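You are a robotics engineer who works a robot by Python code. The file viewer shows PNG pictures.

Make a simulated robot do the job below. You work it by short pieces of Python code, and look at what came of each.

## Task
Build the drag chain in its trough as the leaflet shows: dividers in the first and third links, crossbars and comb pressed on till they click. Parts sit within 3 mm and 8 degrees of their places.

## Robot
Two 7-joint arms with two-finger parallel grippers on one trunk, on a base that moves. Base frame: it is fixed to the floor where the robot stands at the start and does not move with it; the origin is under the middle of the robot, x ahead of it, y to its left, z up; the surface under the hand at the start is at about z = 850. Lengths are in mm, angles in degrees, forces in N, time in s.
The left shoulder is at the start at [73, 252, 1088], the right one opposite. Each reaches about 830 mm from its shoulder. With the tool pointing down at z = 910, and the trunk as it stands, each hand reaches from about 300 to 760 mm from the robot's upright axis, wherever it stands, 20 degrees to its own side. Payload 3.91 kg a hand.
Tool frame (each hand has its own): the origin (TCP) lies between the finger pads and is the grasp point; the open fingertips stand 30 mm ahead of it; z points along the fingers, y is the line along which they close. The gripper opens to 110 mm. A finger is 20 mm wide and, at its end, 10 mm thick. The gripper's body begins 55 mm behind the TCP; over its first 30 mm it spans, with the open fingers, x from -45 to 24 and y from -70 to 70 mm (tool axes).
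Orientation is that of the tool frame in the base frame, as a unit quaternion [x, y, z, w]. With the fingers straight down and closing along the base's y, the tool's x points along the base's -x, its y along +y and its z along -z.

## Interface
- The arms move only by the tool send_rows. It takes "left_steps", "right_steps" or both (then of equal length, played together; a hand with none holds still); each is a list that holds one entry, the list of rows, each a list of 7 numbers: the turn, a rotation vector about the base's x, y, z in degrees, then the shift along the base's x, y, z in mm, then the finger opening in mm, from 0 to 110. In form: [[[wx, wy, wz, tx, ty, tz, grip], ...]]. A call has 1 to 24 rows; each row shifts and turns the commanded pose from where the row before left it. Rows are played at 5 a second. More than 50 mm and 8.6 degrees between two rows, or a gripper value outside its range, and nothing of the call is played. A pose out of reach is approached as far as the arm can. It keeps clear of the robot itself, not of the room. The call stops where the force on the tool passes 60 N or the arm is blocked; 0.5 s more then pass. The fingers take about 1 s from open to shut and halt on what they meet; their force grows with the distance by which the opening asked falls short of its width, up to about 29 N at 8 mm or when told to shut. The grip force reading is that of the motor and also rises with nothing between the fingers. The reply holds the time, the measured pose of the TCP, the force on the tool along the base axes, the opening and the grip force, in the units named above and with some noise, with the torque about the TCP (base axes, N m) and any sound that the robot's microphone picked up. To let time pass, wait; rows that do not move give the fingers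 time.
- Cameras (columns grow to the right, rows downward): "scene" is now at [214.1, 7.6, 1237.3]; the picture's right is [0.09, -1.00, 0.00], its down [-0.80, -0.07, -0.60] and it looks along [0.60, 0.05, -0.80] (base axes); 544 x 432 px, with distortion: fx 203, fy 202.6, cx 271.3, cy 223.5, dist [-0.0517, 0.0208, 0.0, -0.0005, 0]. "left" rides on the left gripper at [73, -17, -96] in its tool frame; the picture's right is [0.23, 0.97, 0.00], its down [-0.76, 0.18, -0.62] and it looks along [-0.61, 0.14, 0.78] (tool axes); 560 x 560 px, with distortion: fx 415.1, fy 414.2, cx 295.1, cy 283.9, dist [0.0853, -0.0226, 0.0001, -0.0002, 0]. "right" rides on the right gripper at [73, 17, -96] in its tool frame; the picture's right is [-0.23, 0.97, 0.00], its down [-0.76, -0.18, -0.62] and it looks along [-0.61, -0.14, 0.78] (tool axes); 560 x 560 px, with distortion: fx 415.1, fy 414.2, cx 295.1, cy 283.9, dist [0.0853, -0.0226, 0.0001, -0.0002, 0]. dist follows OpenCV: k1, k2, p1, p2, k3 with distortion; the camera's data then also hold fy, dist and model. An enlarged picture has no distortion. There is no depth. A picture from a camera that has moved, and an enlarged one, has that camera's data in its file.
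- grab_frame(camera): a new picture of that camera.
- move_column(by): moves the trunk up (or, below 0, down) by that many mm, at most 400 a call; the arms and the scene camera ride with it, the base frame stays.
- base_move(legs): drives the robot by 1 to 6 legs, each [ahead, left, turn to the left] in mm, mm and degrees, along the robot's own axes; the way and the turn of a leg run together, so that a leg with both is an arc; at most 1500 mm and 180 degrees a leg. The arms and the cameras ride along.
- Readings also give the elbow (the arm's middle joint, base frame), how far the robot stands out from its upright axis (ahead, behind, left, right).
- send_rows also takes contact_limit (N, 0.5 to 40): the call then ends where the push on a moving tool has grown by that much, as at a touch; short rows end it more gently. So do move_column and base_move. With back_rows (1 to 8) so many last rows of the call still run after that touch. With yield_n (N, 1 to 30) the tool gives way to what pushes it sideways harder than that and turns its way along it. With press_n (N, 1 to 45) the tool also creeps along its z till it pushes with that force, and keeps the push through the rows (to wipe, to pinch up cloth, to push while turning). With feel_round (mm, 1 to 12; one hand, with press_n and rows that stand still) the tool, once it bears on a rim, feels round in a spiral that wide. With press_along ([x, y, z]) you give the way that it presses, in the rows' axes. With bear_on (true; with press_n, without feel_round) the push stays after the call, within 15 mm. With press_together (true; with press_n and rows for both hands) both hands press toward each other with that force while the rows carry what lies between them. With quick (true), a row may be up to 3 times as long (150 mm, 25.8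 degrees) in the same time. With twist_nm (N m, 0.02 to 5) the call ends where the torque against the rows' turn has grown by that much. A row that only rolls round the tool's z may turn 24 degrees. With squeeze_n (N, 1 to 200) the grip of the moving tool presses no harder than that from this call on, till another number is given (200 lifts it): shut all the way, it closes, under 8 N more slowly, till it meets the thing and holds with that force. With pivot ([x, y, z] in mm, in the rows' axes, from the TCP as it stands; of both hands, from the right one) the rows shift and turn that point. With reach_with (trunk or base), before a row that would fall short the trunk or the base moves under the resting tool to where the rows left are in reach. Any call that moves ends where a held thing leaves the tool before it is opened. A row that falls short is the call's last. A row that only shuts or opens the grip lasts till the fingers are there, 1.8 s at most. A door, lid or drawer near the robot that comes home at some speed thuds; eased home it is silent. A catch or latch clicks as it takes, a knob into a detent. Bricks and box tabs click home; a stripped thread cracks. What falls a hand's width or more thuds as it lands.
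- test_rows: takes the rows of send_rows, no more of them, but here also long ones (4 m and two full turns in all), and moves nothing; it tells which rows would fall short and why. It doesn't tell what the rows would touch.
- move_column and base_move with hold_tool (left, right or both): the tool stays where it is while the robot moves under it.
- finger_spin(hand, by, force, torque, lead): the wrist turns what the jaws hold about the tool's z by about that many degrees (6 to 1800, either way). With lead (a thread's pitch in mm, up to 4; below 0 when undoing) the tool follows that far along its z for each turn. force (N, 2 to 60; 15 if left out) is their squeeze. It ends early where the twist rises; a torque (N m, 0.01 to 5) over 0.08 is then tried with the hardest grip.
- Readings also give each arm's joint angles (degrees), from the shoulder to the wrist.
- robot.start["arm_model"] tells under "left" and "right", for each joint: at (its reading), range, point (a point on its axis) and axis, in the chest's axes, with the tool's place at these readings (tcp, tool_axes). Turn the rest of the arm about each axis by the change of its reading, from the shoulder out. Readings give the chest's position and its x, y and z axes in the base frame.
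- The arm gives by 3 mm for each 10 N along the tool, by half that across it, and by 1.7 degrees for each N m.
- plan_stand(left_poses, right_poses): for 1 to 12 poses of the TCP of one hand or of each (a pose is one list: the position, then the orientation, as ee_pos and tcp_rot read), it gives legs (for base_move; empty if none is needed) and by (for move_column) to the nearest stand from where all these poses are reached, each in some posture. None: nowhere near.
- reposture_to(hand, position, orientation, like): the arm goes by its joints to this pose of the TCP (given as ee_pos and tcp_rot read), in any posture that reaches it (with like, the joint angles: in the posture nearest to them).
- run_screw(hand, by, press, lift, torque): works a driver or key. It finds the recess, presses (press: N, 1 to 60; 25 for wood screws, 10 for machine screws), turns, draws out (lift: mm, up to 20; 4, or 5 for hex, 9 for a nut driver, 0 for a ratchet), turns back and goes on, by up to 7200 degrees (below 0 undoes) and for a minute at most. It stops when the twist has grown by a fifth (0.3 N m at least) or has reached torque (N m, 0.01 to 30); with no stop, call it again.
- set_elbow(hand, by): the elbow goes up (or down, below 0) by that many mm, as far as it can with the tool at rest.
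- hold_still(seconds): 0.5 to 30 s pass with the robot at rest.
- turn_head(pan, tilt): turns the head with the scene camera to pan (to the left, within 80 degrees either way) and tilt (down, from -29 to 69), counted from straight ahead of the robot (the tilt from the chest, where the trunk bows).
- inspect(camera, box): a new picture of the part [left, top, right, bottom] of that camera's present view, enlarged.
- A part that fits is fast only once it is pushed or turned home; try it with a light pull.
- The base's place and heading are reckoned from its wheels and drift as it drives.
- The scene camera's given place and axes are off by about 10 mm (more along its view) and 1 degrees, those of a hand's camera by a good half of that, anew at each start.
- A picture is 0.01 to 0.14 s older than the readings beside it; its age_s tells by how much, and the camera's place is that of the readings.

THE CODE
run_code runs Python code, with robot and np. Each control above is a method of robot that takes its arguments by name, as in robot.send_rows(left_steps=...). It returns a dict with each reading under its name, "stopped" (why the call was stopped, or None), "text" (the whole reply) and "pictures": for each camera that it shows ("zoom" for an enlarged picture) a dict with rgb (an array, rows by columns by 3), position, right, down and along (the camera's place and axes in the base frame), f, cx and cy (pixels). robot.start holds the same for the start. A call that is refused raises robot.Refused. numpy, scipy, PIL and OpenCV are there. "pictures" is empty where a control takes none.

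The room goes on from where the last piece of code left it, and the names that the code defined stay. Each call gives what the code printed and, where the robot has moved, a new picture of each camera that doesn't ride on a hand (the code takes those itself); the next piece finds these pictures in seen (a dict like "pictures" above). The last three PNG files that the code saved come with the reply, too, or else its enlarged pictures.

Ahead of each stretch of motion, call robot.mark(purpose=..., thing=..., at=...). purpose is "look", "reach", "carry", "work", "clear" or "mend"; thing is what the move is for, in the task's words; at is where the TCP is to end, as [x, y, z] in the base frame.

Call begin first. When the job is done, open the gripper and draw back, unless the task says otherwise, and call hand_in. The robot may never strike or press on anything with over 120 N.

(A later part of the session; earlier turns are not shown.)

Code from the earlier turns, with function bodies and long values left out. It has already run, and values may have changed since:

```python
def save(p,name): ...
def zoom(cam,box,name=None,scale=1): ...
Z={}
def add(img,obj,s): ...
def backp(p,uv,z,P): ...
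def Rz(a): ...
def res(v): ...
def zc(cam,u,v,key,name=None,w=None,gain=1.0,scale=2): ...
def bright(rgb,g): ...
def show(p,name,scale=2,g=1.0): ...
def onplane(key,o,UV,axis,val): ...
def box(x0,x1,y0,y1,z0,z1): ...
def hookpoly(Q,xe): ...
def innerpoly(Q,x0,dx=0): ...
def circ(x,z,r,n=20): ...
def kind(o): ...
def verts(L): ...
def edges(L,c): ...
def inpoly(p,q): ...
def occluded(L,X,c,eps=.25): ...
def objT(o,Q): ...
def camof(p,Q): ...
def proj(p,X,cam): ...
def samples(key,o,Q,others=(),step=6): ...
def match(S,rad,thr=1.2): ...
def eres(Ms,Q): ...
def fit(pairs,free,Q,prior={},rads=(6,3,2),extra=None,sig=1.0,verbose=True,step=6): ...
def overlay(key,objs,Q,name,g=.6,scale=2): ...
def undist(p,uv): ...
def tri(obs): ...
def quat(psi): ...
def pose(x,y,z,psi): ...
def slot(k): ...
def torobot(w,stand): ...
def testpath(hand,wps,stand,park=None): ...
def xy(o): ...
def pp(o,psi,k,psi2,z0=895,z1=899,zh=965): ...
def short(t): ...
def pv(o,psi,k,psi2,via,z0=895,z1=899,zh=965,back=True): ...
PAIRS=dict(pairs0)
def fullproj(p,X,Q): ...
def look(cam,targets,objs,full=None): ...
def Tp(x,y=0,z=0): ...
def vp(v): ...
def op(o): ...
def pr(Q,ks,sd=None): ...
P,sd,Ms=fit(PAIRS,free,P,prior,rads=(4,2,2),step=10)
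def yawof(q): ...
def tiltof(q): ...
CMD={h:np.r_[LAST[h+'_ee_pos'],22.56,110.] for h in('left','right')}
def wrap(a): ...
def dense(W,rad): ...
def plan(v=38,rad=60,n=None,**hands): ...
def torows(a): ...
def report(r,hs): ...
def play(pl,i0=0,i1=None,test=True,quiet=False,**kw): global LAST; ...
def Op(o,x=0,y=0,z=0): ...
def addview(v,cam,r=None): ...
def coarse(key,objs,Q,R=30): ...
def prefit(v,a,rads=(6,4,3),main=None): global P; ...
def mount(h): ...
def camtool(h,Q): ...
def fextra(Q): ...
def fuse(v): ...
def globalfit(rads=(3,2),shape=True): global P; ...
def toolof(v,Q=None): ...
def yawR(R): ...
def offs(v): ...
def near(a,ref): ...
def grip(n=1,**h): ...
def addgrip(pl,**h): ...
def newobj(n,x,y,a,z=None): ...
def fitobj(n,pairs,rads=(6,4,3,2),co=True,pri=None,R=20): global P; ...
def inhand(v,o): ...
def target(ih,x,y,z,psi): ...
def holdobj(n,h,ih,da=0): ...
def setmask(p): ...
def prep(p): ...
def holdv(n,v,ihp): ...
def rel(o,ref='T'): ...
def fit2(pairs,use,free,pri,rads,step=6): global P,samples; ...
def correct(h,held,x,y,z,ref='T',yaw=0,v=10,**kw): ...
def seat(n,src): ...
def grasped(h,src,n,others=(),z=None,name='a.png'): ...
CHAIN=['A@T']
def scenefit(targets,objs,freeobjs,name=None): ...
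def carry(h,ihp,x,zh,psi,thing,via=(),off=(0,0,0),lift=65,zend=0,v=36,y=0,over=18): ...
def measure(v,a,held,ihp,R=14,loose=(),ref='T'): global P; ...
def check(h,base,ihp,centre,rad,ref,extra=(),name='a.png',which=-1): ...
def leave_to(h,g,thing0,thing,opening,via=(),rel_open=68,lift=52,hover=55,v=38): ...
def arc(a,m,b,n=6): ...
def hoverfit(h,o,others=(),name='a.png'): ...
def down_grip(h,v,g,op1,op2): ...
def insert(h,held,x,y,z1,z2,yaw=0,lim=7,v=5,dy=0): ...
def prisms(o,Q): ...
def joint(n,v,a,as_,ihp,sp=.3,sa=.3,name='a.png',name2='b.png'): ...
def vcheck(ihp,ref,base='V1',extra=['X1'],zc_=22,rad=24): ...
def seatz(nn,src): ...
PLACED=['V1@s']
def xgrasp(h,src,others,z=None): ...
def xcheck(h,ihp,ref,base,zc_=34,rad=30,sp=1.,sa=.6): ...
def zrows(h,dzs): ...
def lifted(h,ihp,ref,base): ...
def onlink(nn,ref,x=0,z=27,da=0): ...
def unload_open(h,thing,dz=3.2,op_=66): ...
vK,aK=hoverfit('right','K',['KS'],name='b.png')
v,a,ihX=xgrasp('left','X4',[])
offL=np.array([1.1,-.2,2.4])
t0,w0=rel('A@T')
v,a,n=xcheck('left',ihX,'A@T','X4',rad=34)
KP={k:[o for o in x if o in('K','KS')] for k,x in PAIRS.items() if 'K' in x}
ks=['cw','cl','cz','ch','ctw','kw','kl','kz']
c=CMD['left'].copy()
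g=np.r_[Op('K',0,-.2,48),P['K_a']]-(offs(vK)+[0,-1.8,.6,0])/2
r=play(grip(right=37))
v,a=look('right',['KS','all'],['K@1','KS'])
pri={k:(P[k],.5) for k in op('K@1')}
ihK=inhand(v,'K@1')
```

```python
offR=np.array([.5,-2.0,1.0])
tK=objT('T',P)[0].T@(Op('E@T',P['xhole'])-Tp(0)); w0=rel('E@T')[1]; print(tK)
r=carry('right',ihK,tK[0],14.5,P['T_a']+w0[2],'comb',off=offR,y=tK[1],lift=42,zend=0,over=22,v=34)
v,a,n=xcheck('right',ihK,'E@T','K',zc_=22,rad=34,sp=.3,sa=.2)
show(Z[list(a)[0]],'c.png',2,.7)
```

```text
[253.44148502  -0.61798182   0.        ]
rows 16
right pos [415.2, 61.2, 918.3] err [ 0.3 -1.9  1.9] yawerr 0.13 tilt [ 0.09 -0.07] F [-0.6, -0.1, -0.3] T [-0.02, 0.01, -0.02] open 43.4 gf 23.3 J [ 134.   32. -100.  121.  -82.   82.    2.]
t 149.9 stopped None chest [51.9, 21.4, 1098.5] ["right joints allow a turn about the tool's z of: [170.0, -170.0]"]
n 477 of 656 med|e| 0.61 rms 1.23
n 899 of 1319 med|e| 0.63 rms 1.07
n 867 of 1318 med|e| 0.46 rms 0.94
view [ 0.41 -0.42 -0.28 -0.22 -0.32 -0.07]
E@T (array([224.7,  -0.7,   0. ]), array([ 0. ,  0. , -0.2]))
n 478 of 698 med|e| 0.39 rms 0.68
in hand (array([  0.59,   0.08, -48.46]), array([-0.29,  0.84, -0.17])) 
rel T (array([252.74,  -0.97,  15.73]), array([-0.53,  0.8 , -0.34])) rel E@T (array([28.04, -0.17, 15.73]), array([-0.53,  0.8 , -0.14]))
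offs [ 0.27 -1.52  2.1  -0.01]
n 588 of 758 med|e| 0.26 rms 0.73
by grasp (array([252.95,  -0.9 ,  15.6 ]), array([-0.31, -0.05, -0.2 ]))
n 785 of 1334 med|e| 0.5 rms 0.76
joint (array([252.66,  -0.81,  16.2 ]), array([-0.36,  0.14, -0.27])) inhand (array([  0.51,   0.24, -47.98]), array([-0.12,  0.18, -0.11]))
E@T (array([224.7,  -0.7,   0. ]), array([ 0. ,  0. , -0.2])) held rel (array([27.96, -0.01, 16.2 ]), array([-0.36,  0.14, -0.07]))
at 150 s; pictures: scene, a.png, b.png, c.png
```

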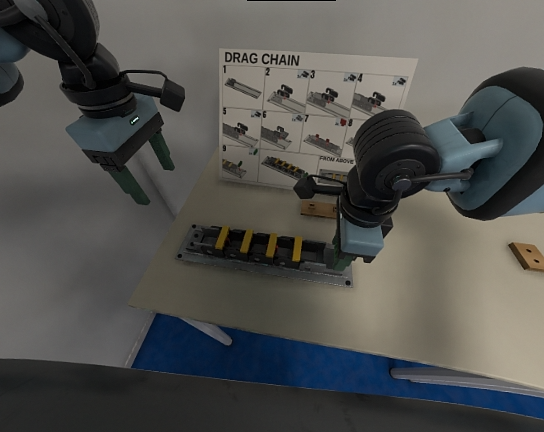

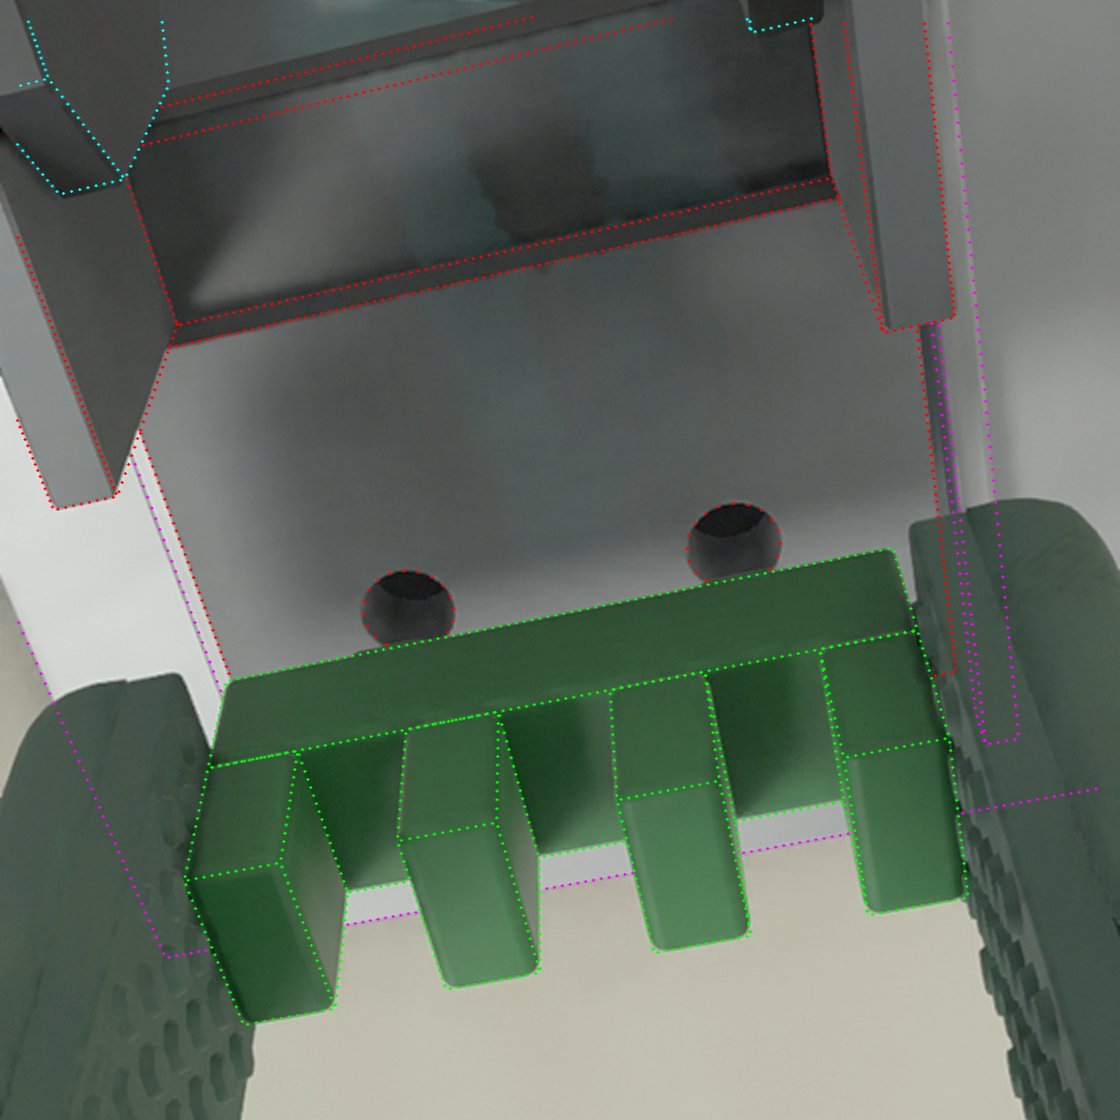

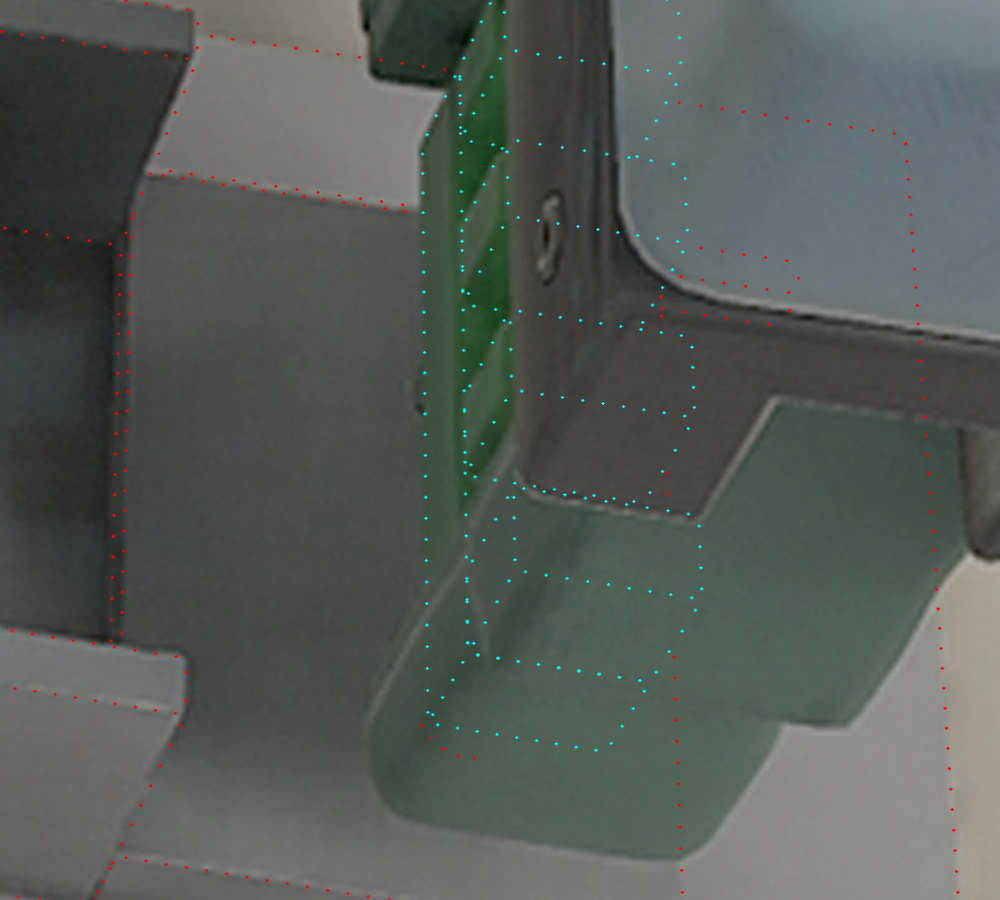

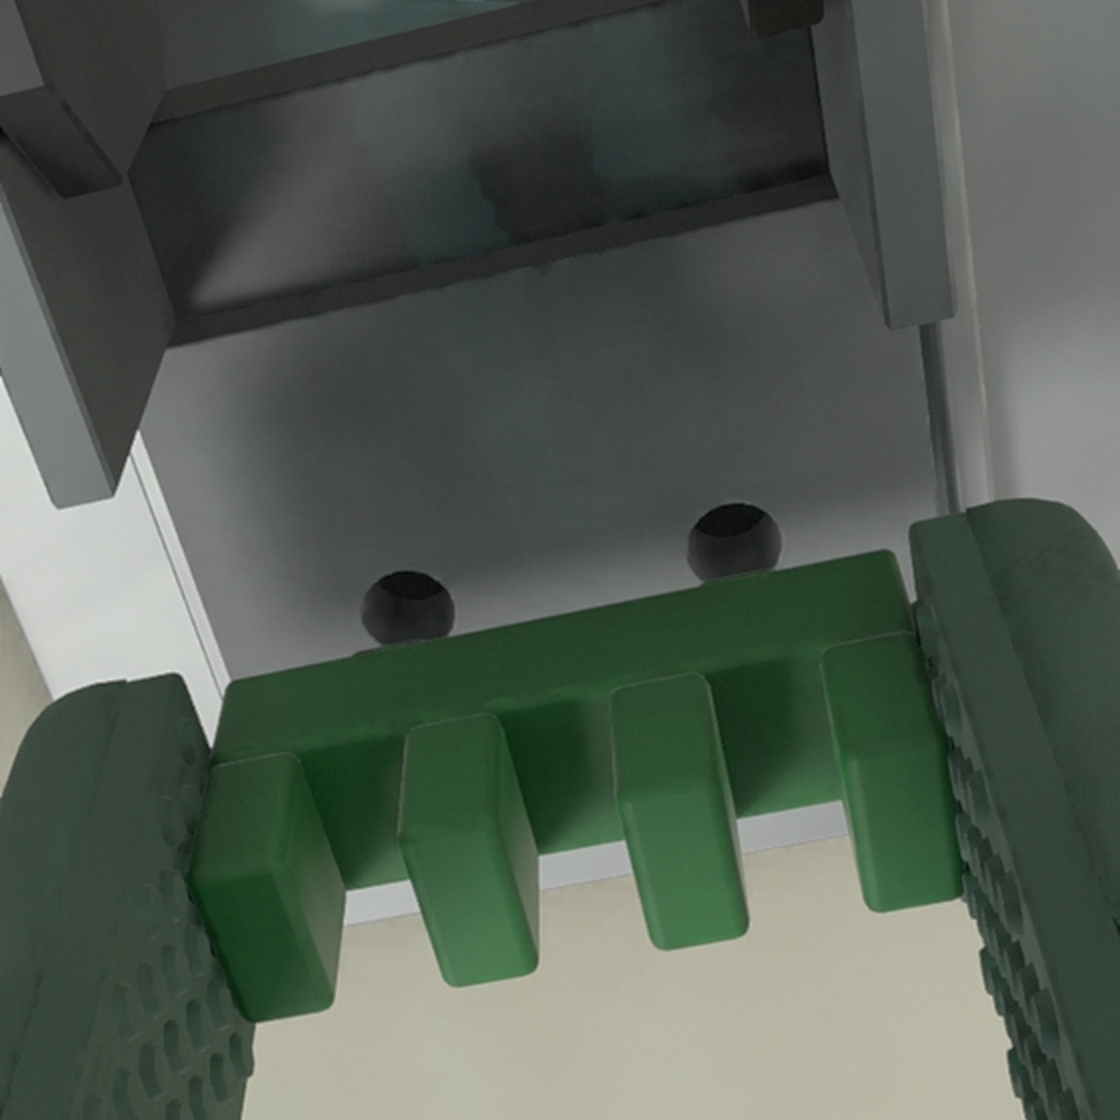

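```python
ihK=(np.array([.68,.17,-48.4]),ihK[1]); holdv(n,v,ihK)
tK=objT('T',P)[0].T@(Op('E@T',P['xhole'])-Tp(0)); print(tK,rel(n))
robot.mark(purpose='work',thing='comb on the end piece',at=[float(x) for x in target(ihK[0],tK[0],tK[1],0,P['T_a'])[:3]])
r=insert('right',n,tK[0],tK[1],11,-3.3,yaw=rel('E@T')[1][2],lim=12,v=3)
v,a,n=xcheck('right',ihK,'E@T','K',zc_=20,rad=34,sp=.3,sa=.2)
```

```text
[253.64397584  -0.80371895   0.        ] (array([252.83,  -0.88,  15.79]), array([-0.31, -0.05, -0.2 ]))
corr [ 0.32 -0.75 -4.79] 0.0
right pos [415.9, 61.4, 902.5] err [ 0.7 -1.   5.2] yawerr 0.19 tilt [ 0.09 -0.07] F [0.7, -0.7, 11.0] T [-0.08, 0.1, 0.01] open 43.4 gf 23.3 J [ 132.   32. -101.  122.  -85.   80.    3.]
t 151.5 stopped None chest [51.5, 21.1, 1098.6] ["right joints allow a turn about the tool's z of: [170.0, -170.0]", 'heard: snap']
n 538 of 731 med|e| 0.63 rms 1.36
n 860 of 1411 med|e| 0.58 rms 1.18
n 828 of 1413 med|e| 0.4 rms 0.81
view [ 0.4  -0.32  0.48 -0.17 -0.1   0.07]
E@T (array([224.87,  -0.41,   0.  ]), array([ 0.  ,  0.  , -0.21]))
n 378 of 664 med|e| 0.29 rms 0.55
in hand (array([  0.36,   0.03, -48.53]), array([-0.39,  1.38, -0.27])) 
rel T (array([253.4 ,  -0.72,  -0.35]), array([-0.37,  1.3 , -0.38])) rel E@T (array([28.52, -0.21, -0.35]), array([-0.37,  1.3 , -0.17]))
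offs [ 0.29 -1.55  5.18  0.04]
n 541 of 778 med|e| 0.41 rms 0.82
by grasp (array([253.71,  -0.58,  -0.22]), array([-0.05, -0.09, -0.15]))
n 665 of 1276 med|e| 0.42 rms 0.7
joint (array([253.42,  -0.56,   0.17]), array([-0.2,  0.4, -0.3])) inhand (array([  0.39,   0.19, -48.01]), array([-0.21,  0.48, -0.19]))
E@T (array([224.87,  -0.41,   0.  ]), array([ 0.  ,  0.  , -0.21])) held rel (array([28.55, -0.04,  0.17]), array([-0.2 ,  0.4 , -0.09]))
at 152 s; pictures: scene, a.png, b.png
```

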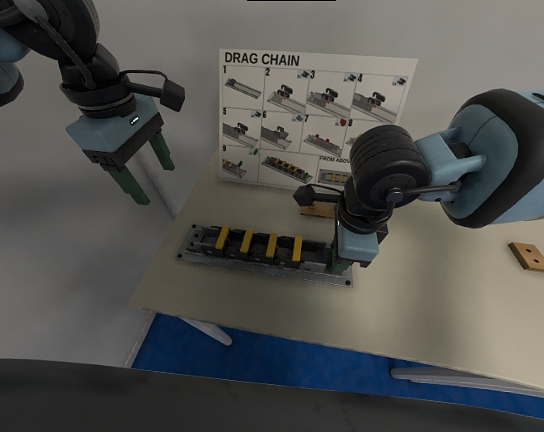

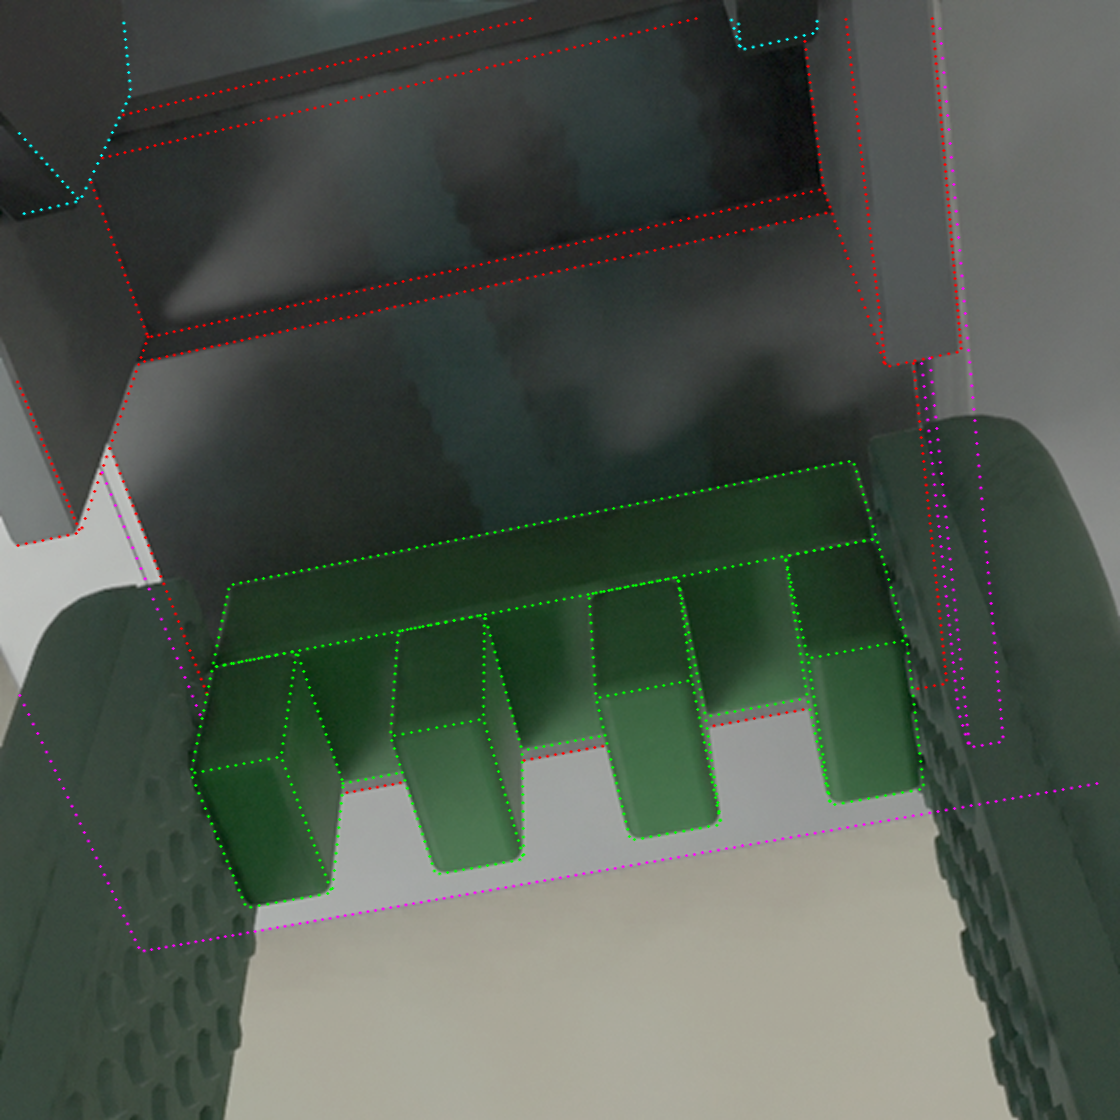

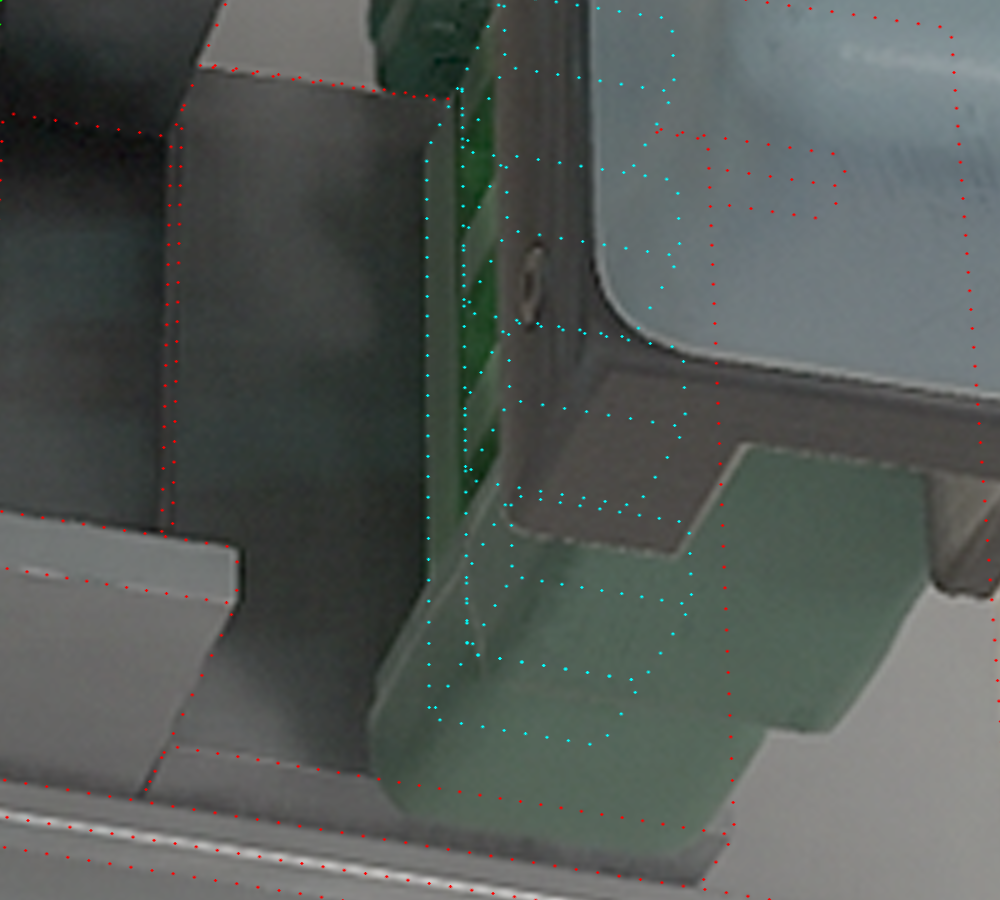

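```python
onlink('K@s','E@T',x=P['xhole'],z=0)
r=unload_open('right','comb',dz=3.2,op_=62); c=CMD['right'].copy()
end=np.r_[Tp(350,30,165),c[3],80]
robot.mark(purpose='clear',thing='comb',at=[float(x) for x in end[:3]])
r=play(plan(v=32,rad=25,right=[c+[0,0,45,0,0],end]))
vs,as_=scenefit([(Tp(20,0,20),45),(Tp(120,0,20),45),(Tp(230,0,15),50)],['T']+CHAIN+PLACED,CHAIN+PLACED)
p=zoom('scene',[165,165,385,305]); show(p,'a.png',2,.6)
overlay(list(as_)[2],as_[list(as_)[2]],P,'b.png');
```

```text
right pos [414.8, 60.4, 901.3] err [-0.4 -2.   0.8] yawerr 0.19 tilt [ 0.09 -0.07] F [0.1, 0.4, -0.3] T [0.0, 0.01, -0.01] open 62.2 gf 0.0 J [ 132.   32. -102.  122.  -85.   80.    3.]
t 152.6 stopped None chest [51.9, 21.4, 1098.4] ["right joints allow a turn about the tool's z of: [170.0, -170.0]"]
right pos [474.4, -23.6, 1020.5] err [ 0.3 -1.2  1.2] yawerr 0.19 tilt [-0.07 -0.09] F [-0.1, 0.0, 0.2] T [0.01, 0.02, 0.02] open 79.0 gf 0.0 J [143.  49. -94. 119. -71.  94. -15.]
t 154.7 stopped None chest [51.5, 20.9, 1097.4] ["right joints allow a turn about the tool's z of: [190.0, -160.0]"]
n 3801 of 4384 med|e| 0.28 rms 0.77
n 3909 of 4385 med|e| 0.24 rms 0.6
A@T (array([24.65,  0.52,  0.  ]), array([ 0. ,  0. , -0.2]))
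B@T (array([74.79,  0.36,  0.  ]), array([ 0.  ,  0.  , -0.15]))
D@T (array([125.07,  -0.26,   0.  ]), array([ 0.  ,  0.  , -0.18]))
C@T (array([174.76,  -0.36,   0.  ]), array([ 0.  ,  0.  , -0.35]))
E@T (array([224.76,  -0.39,   0.  ]), array([ 0.  ,  0.  , -0.16]))
V1@s (array([24.35,  0.54, -3.74]), array([0.2 , 0.14, 0.15]))
V2@s (array([125.28,   0.  ,  -3.82]), array([ 0.19,  0.18, -0.52]))
X2@s (array([124.98,  -0.18,  26.96]), array([ 0.  , -0.19, -0.18]))
X3@s (array([174.56,  -0.52,  27.51]), array([-0.02, -0.21, -0.35]))
X1@s (array([74.94, -0.05, 27.59]), array([-0.53, -0.05, -0.38]))
X4@s (array([24.58,  0.24, 27.29]), array([-0.37,  0.64,  0.09]))
K@s (array([253.46,  -0.4 ,  -0.05]), array([0.05, 0.21, 0.09]))
at 155 s; pictures: scene, a.png, b.png
```

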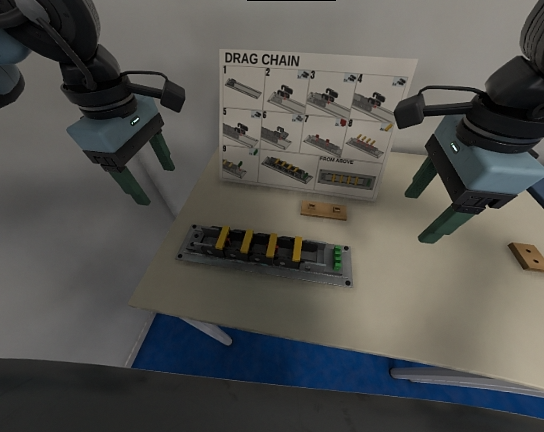

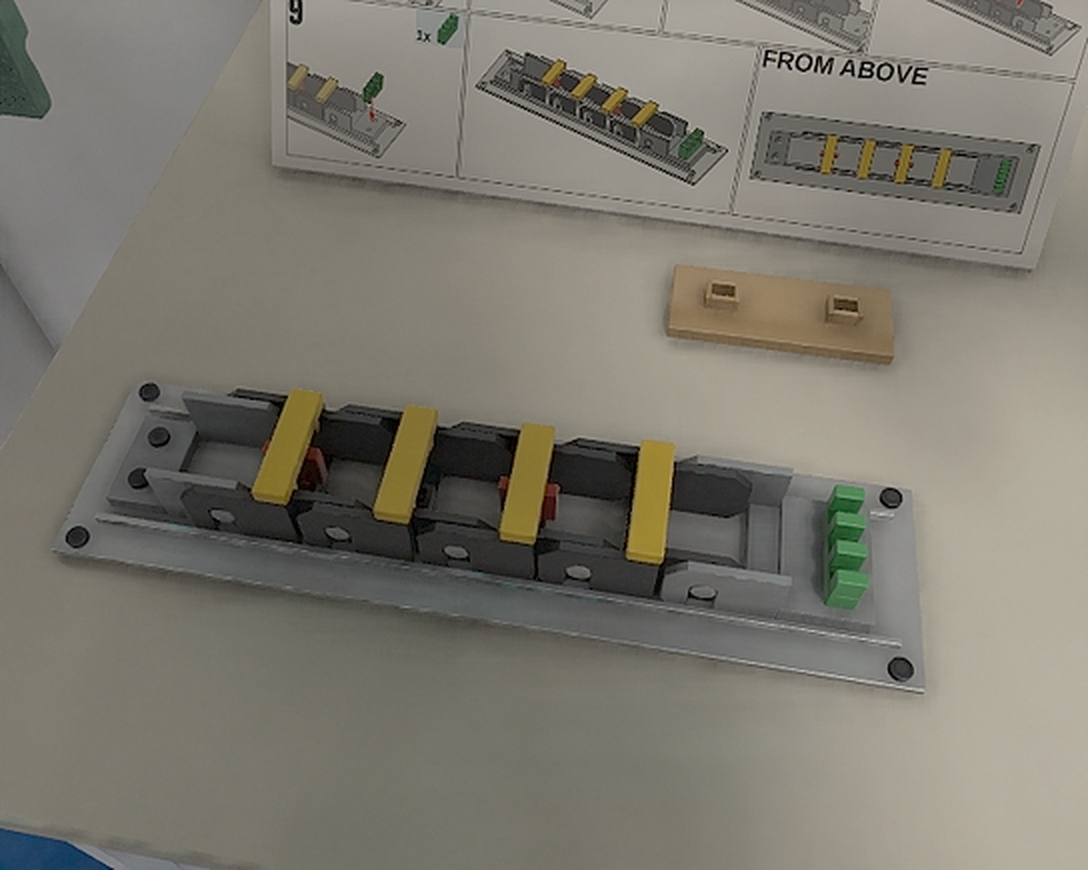

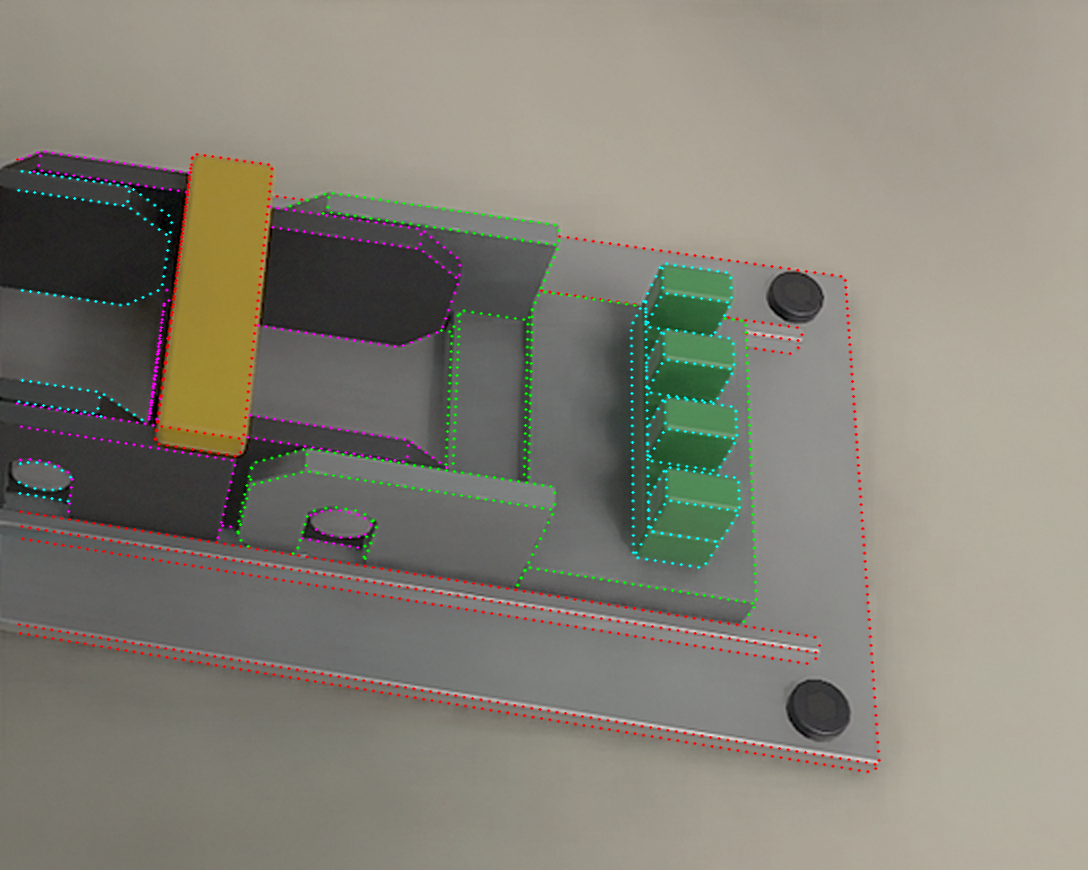

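Request:
hand_in()

```text
Handed in.
```

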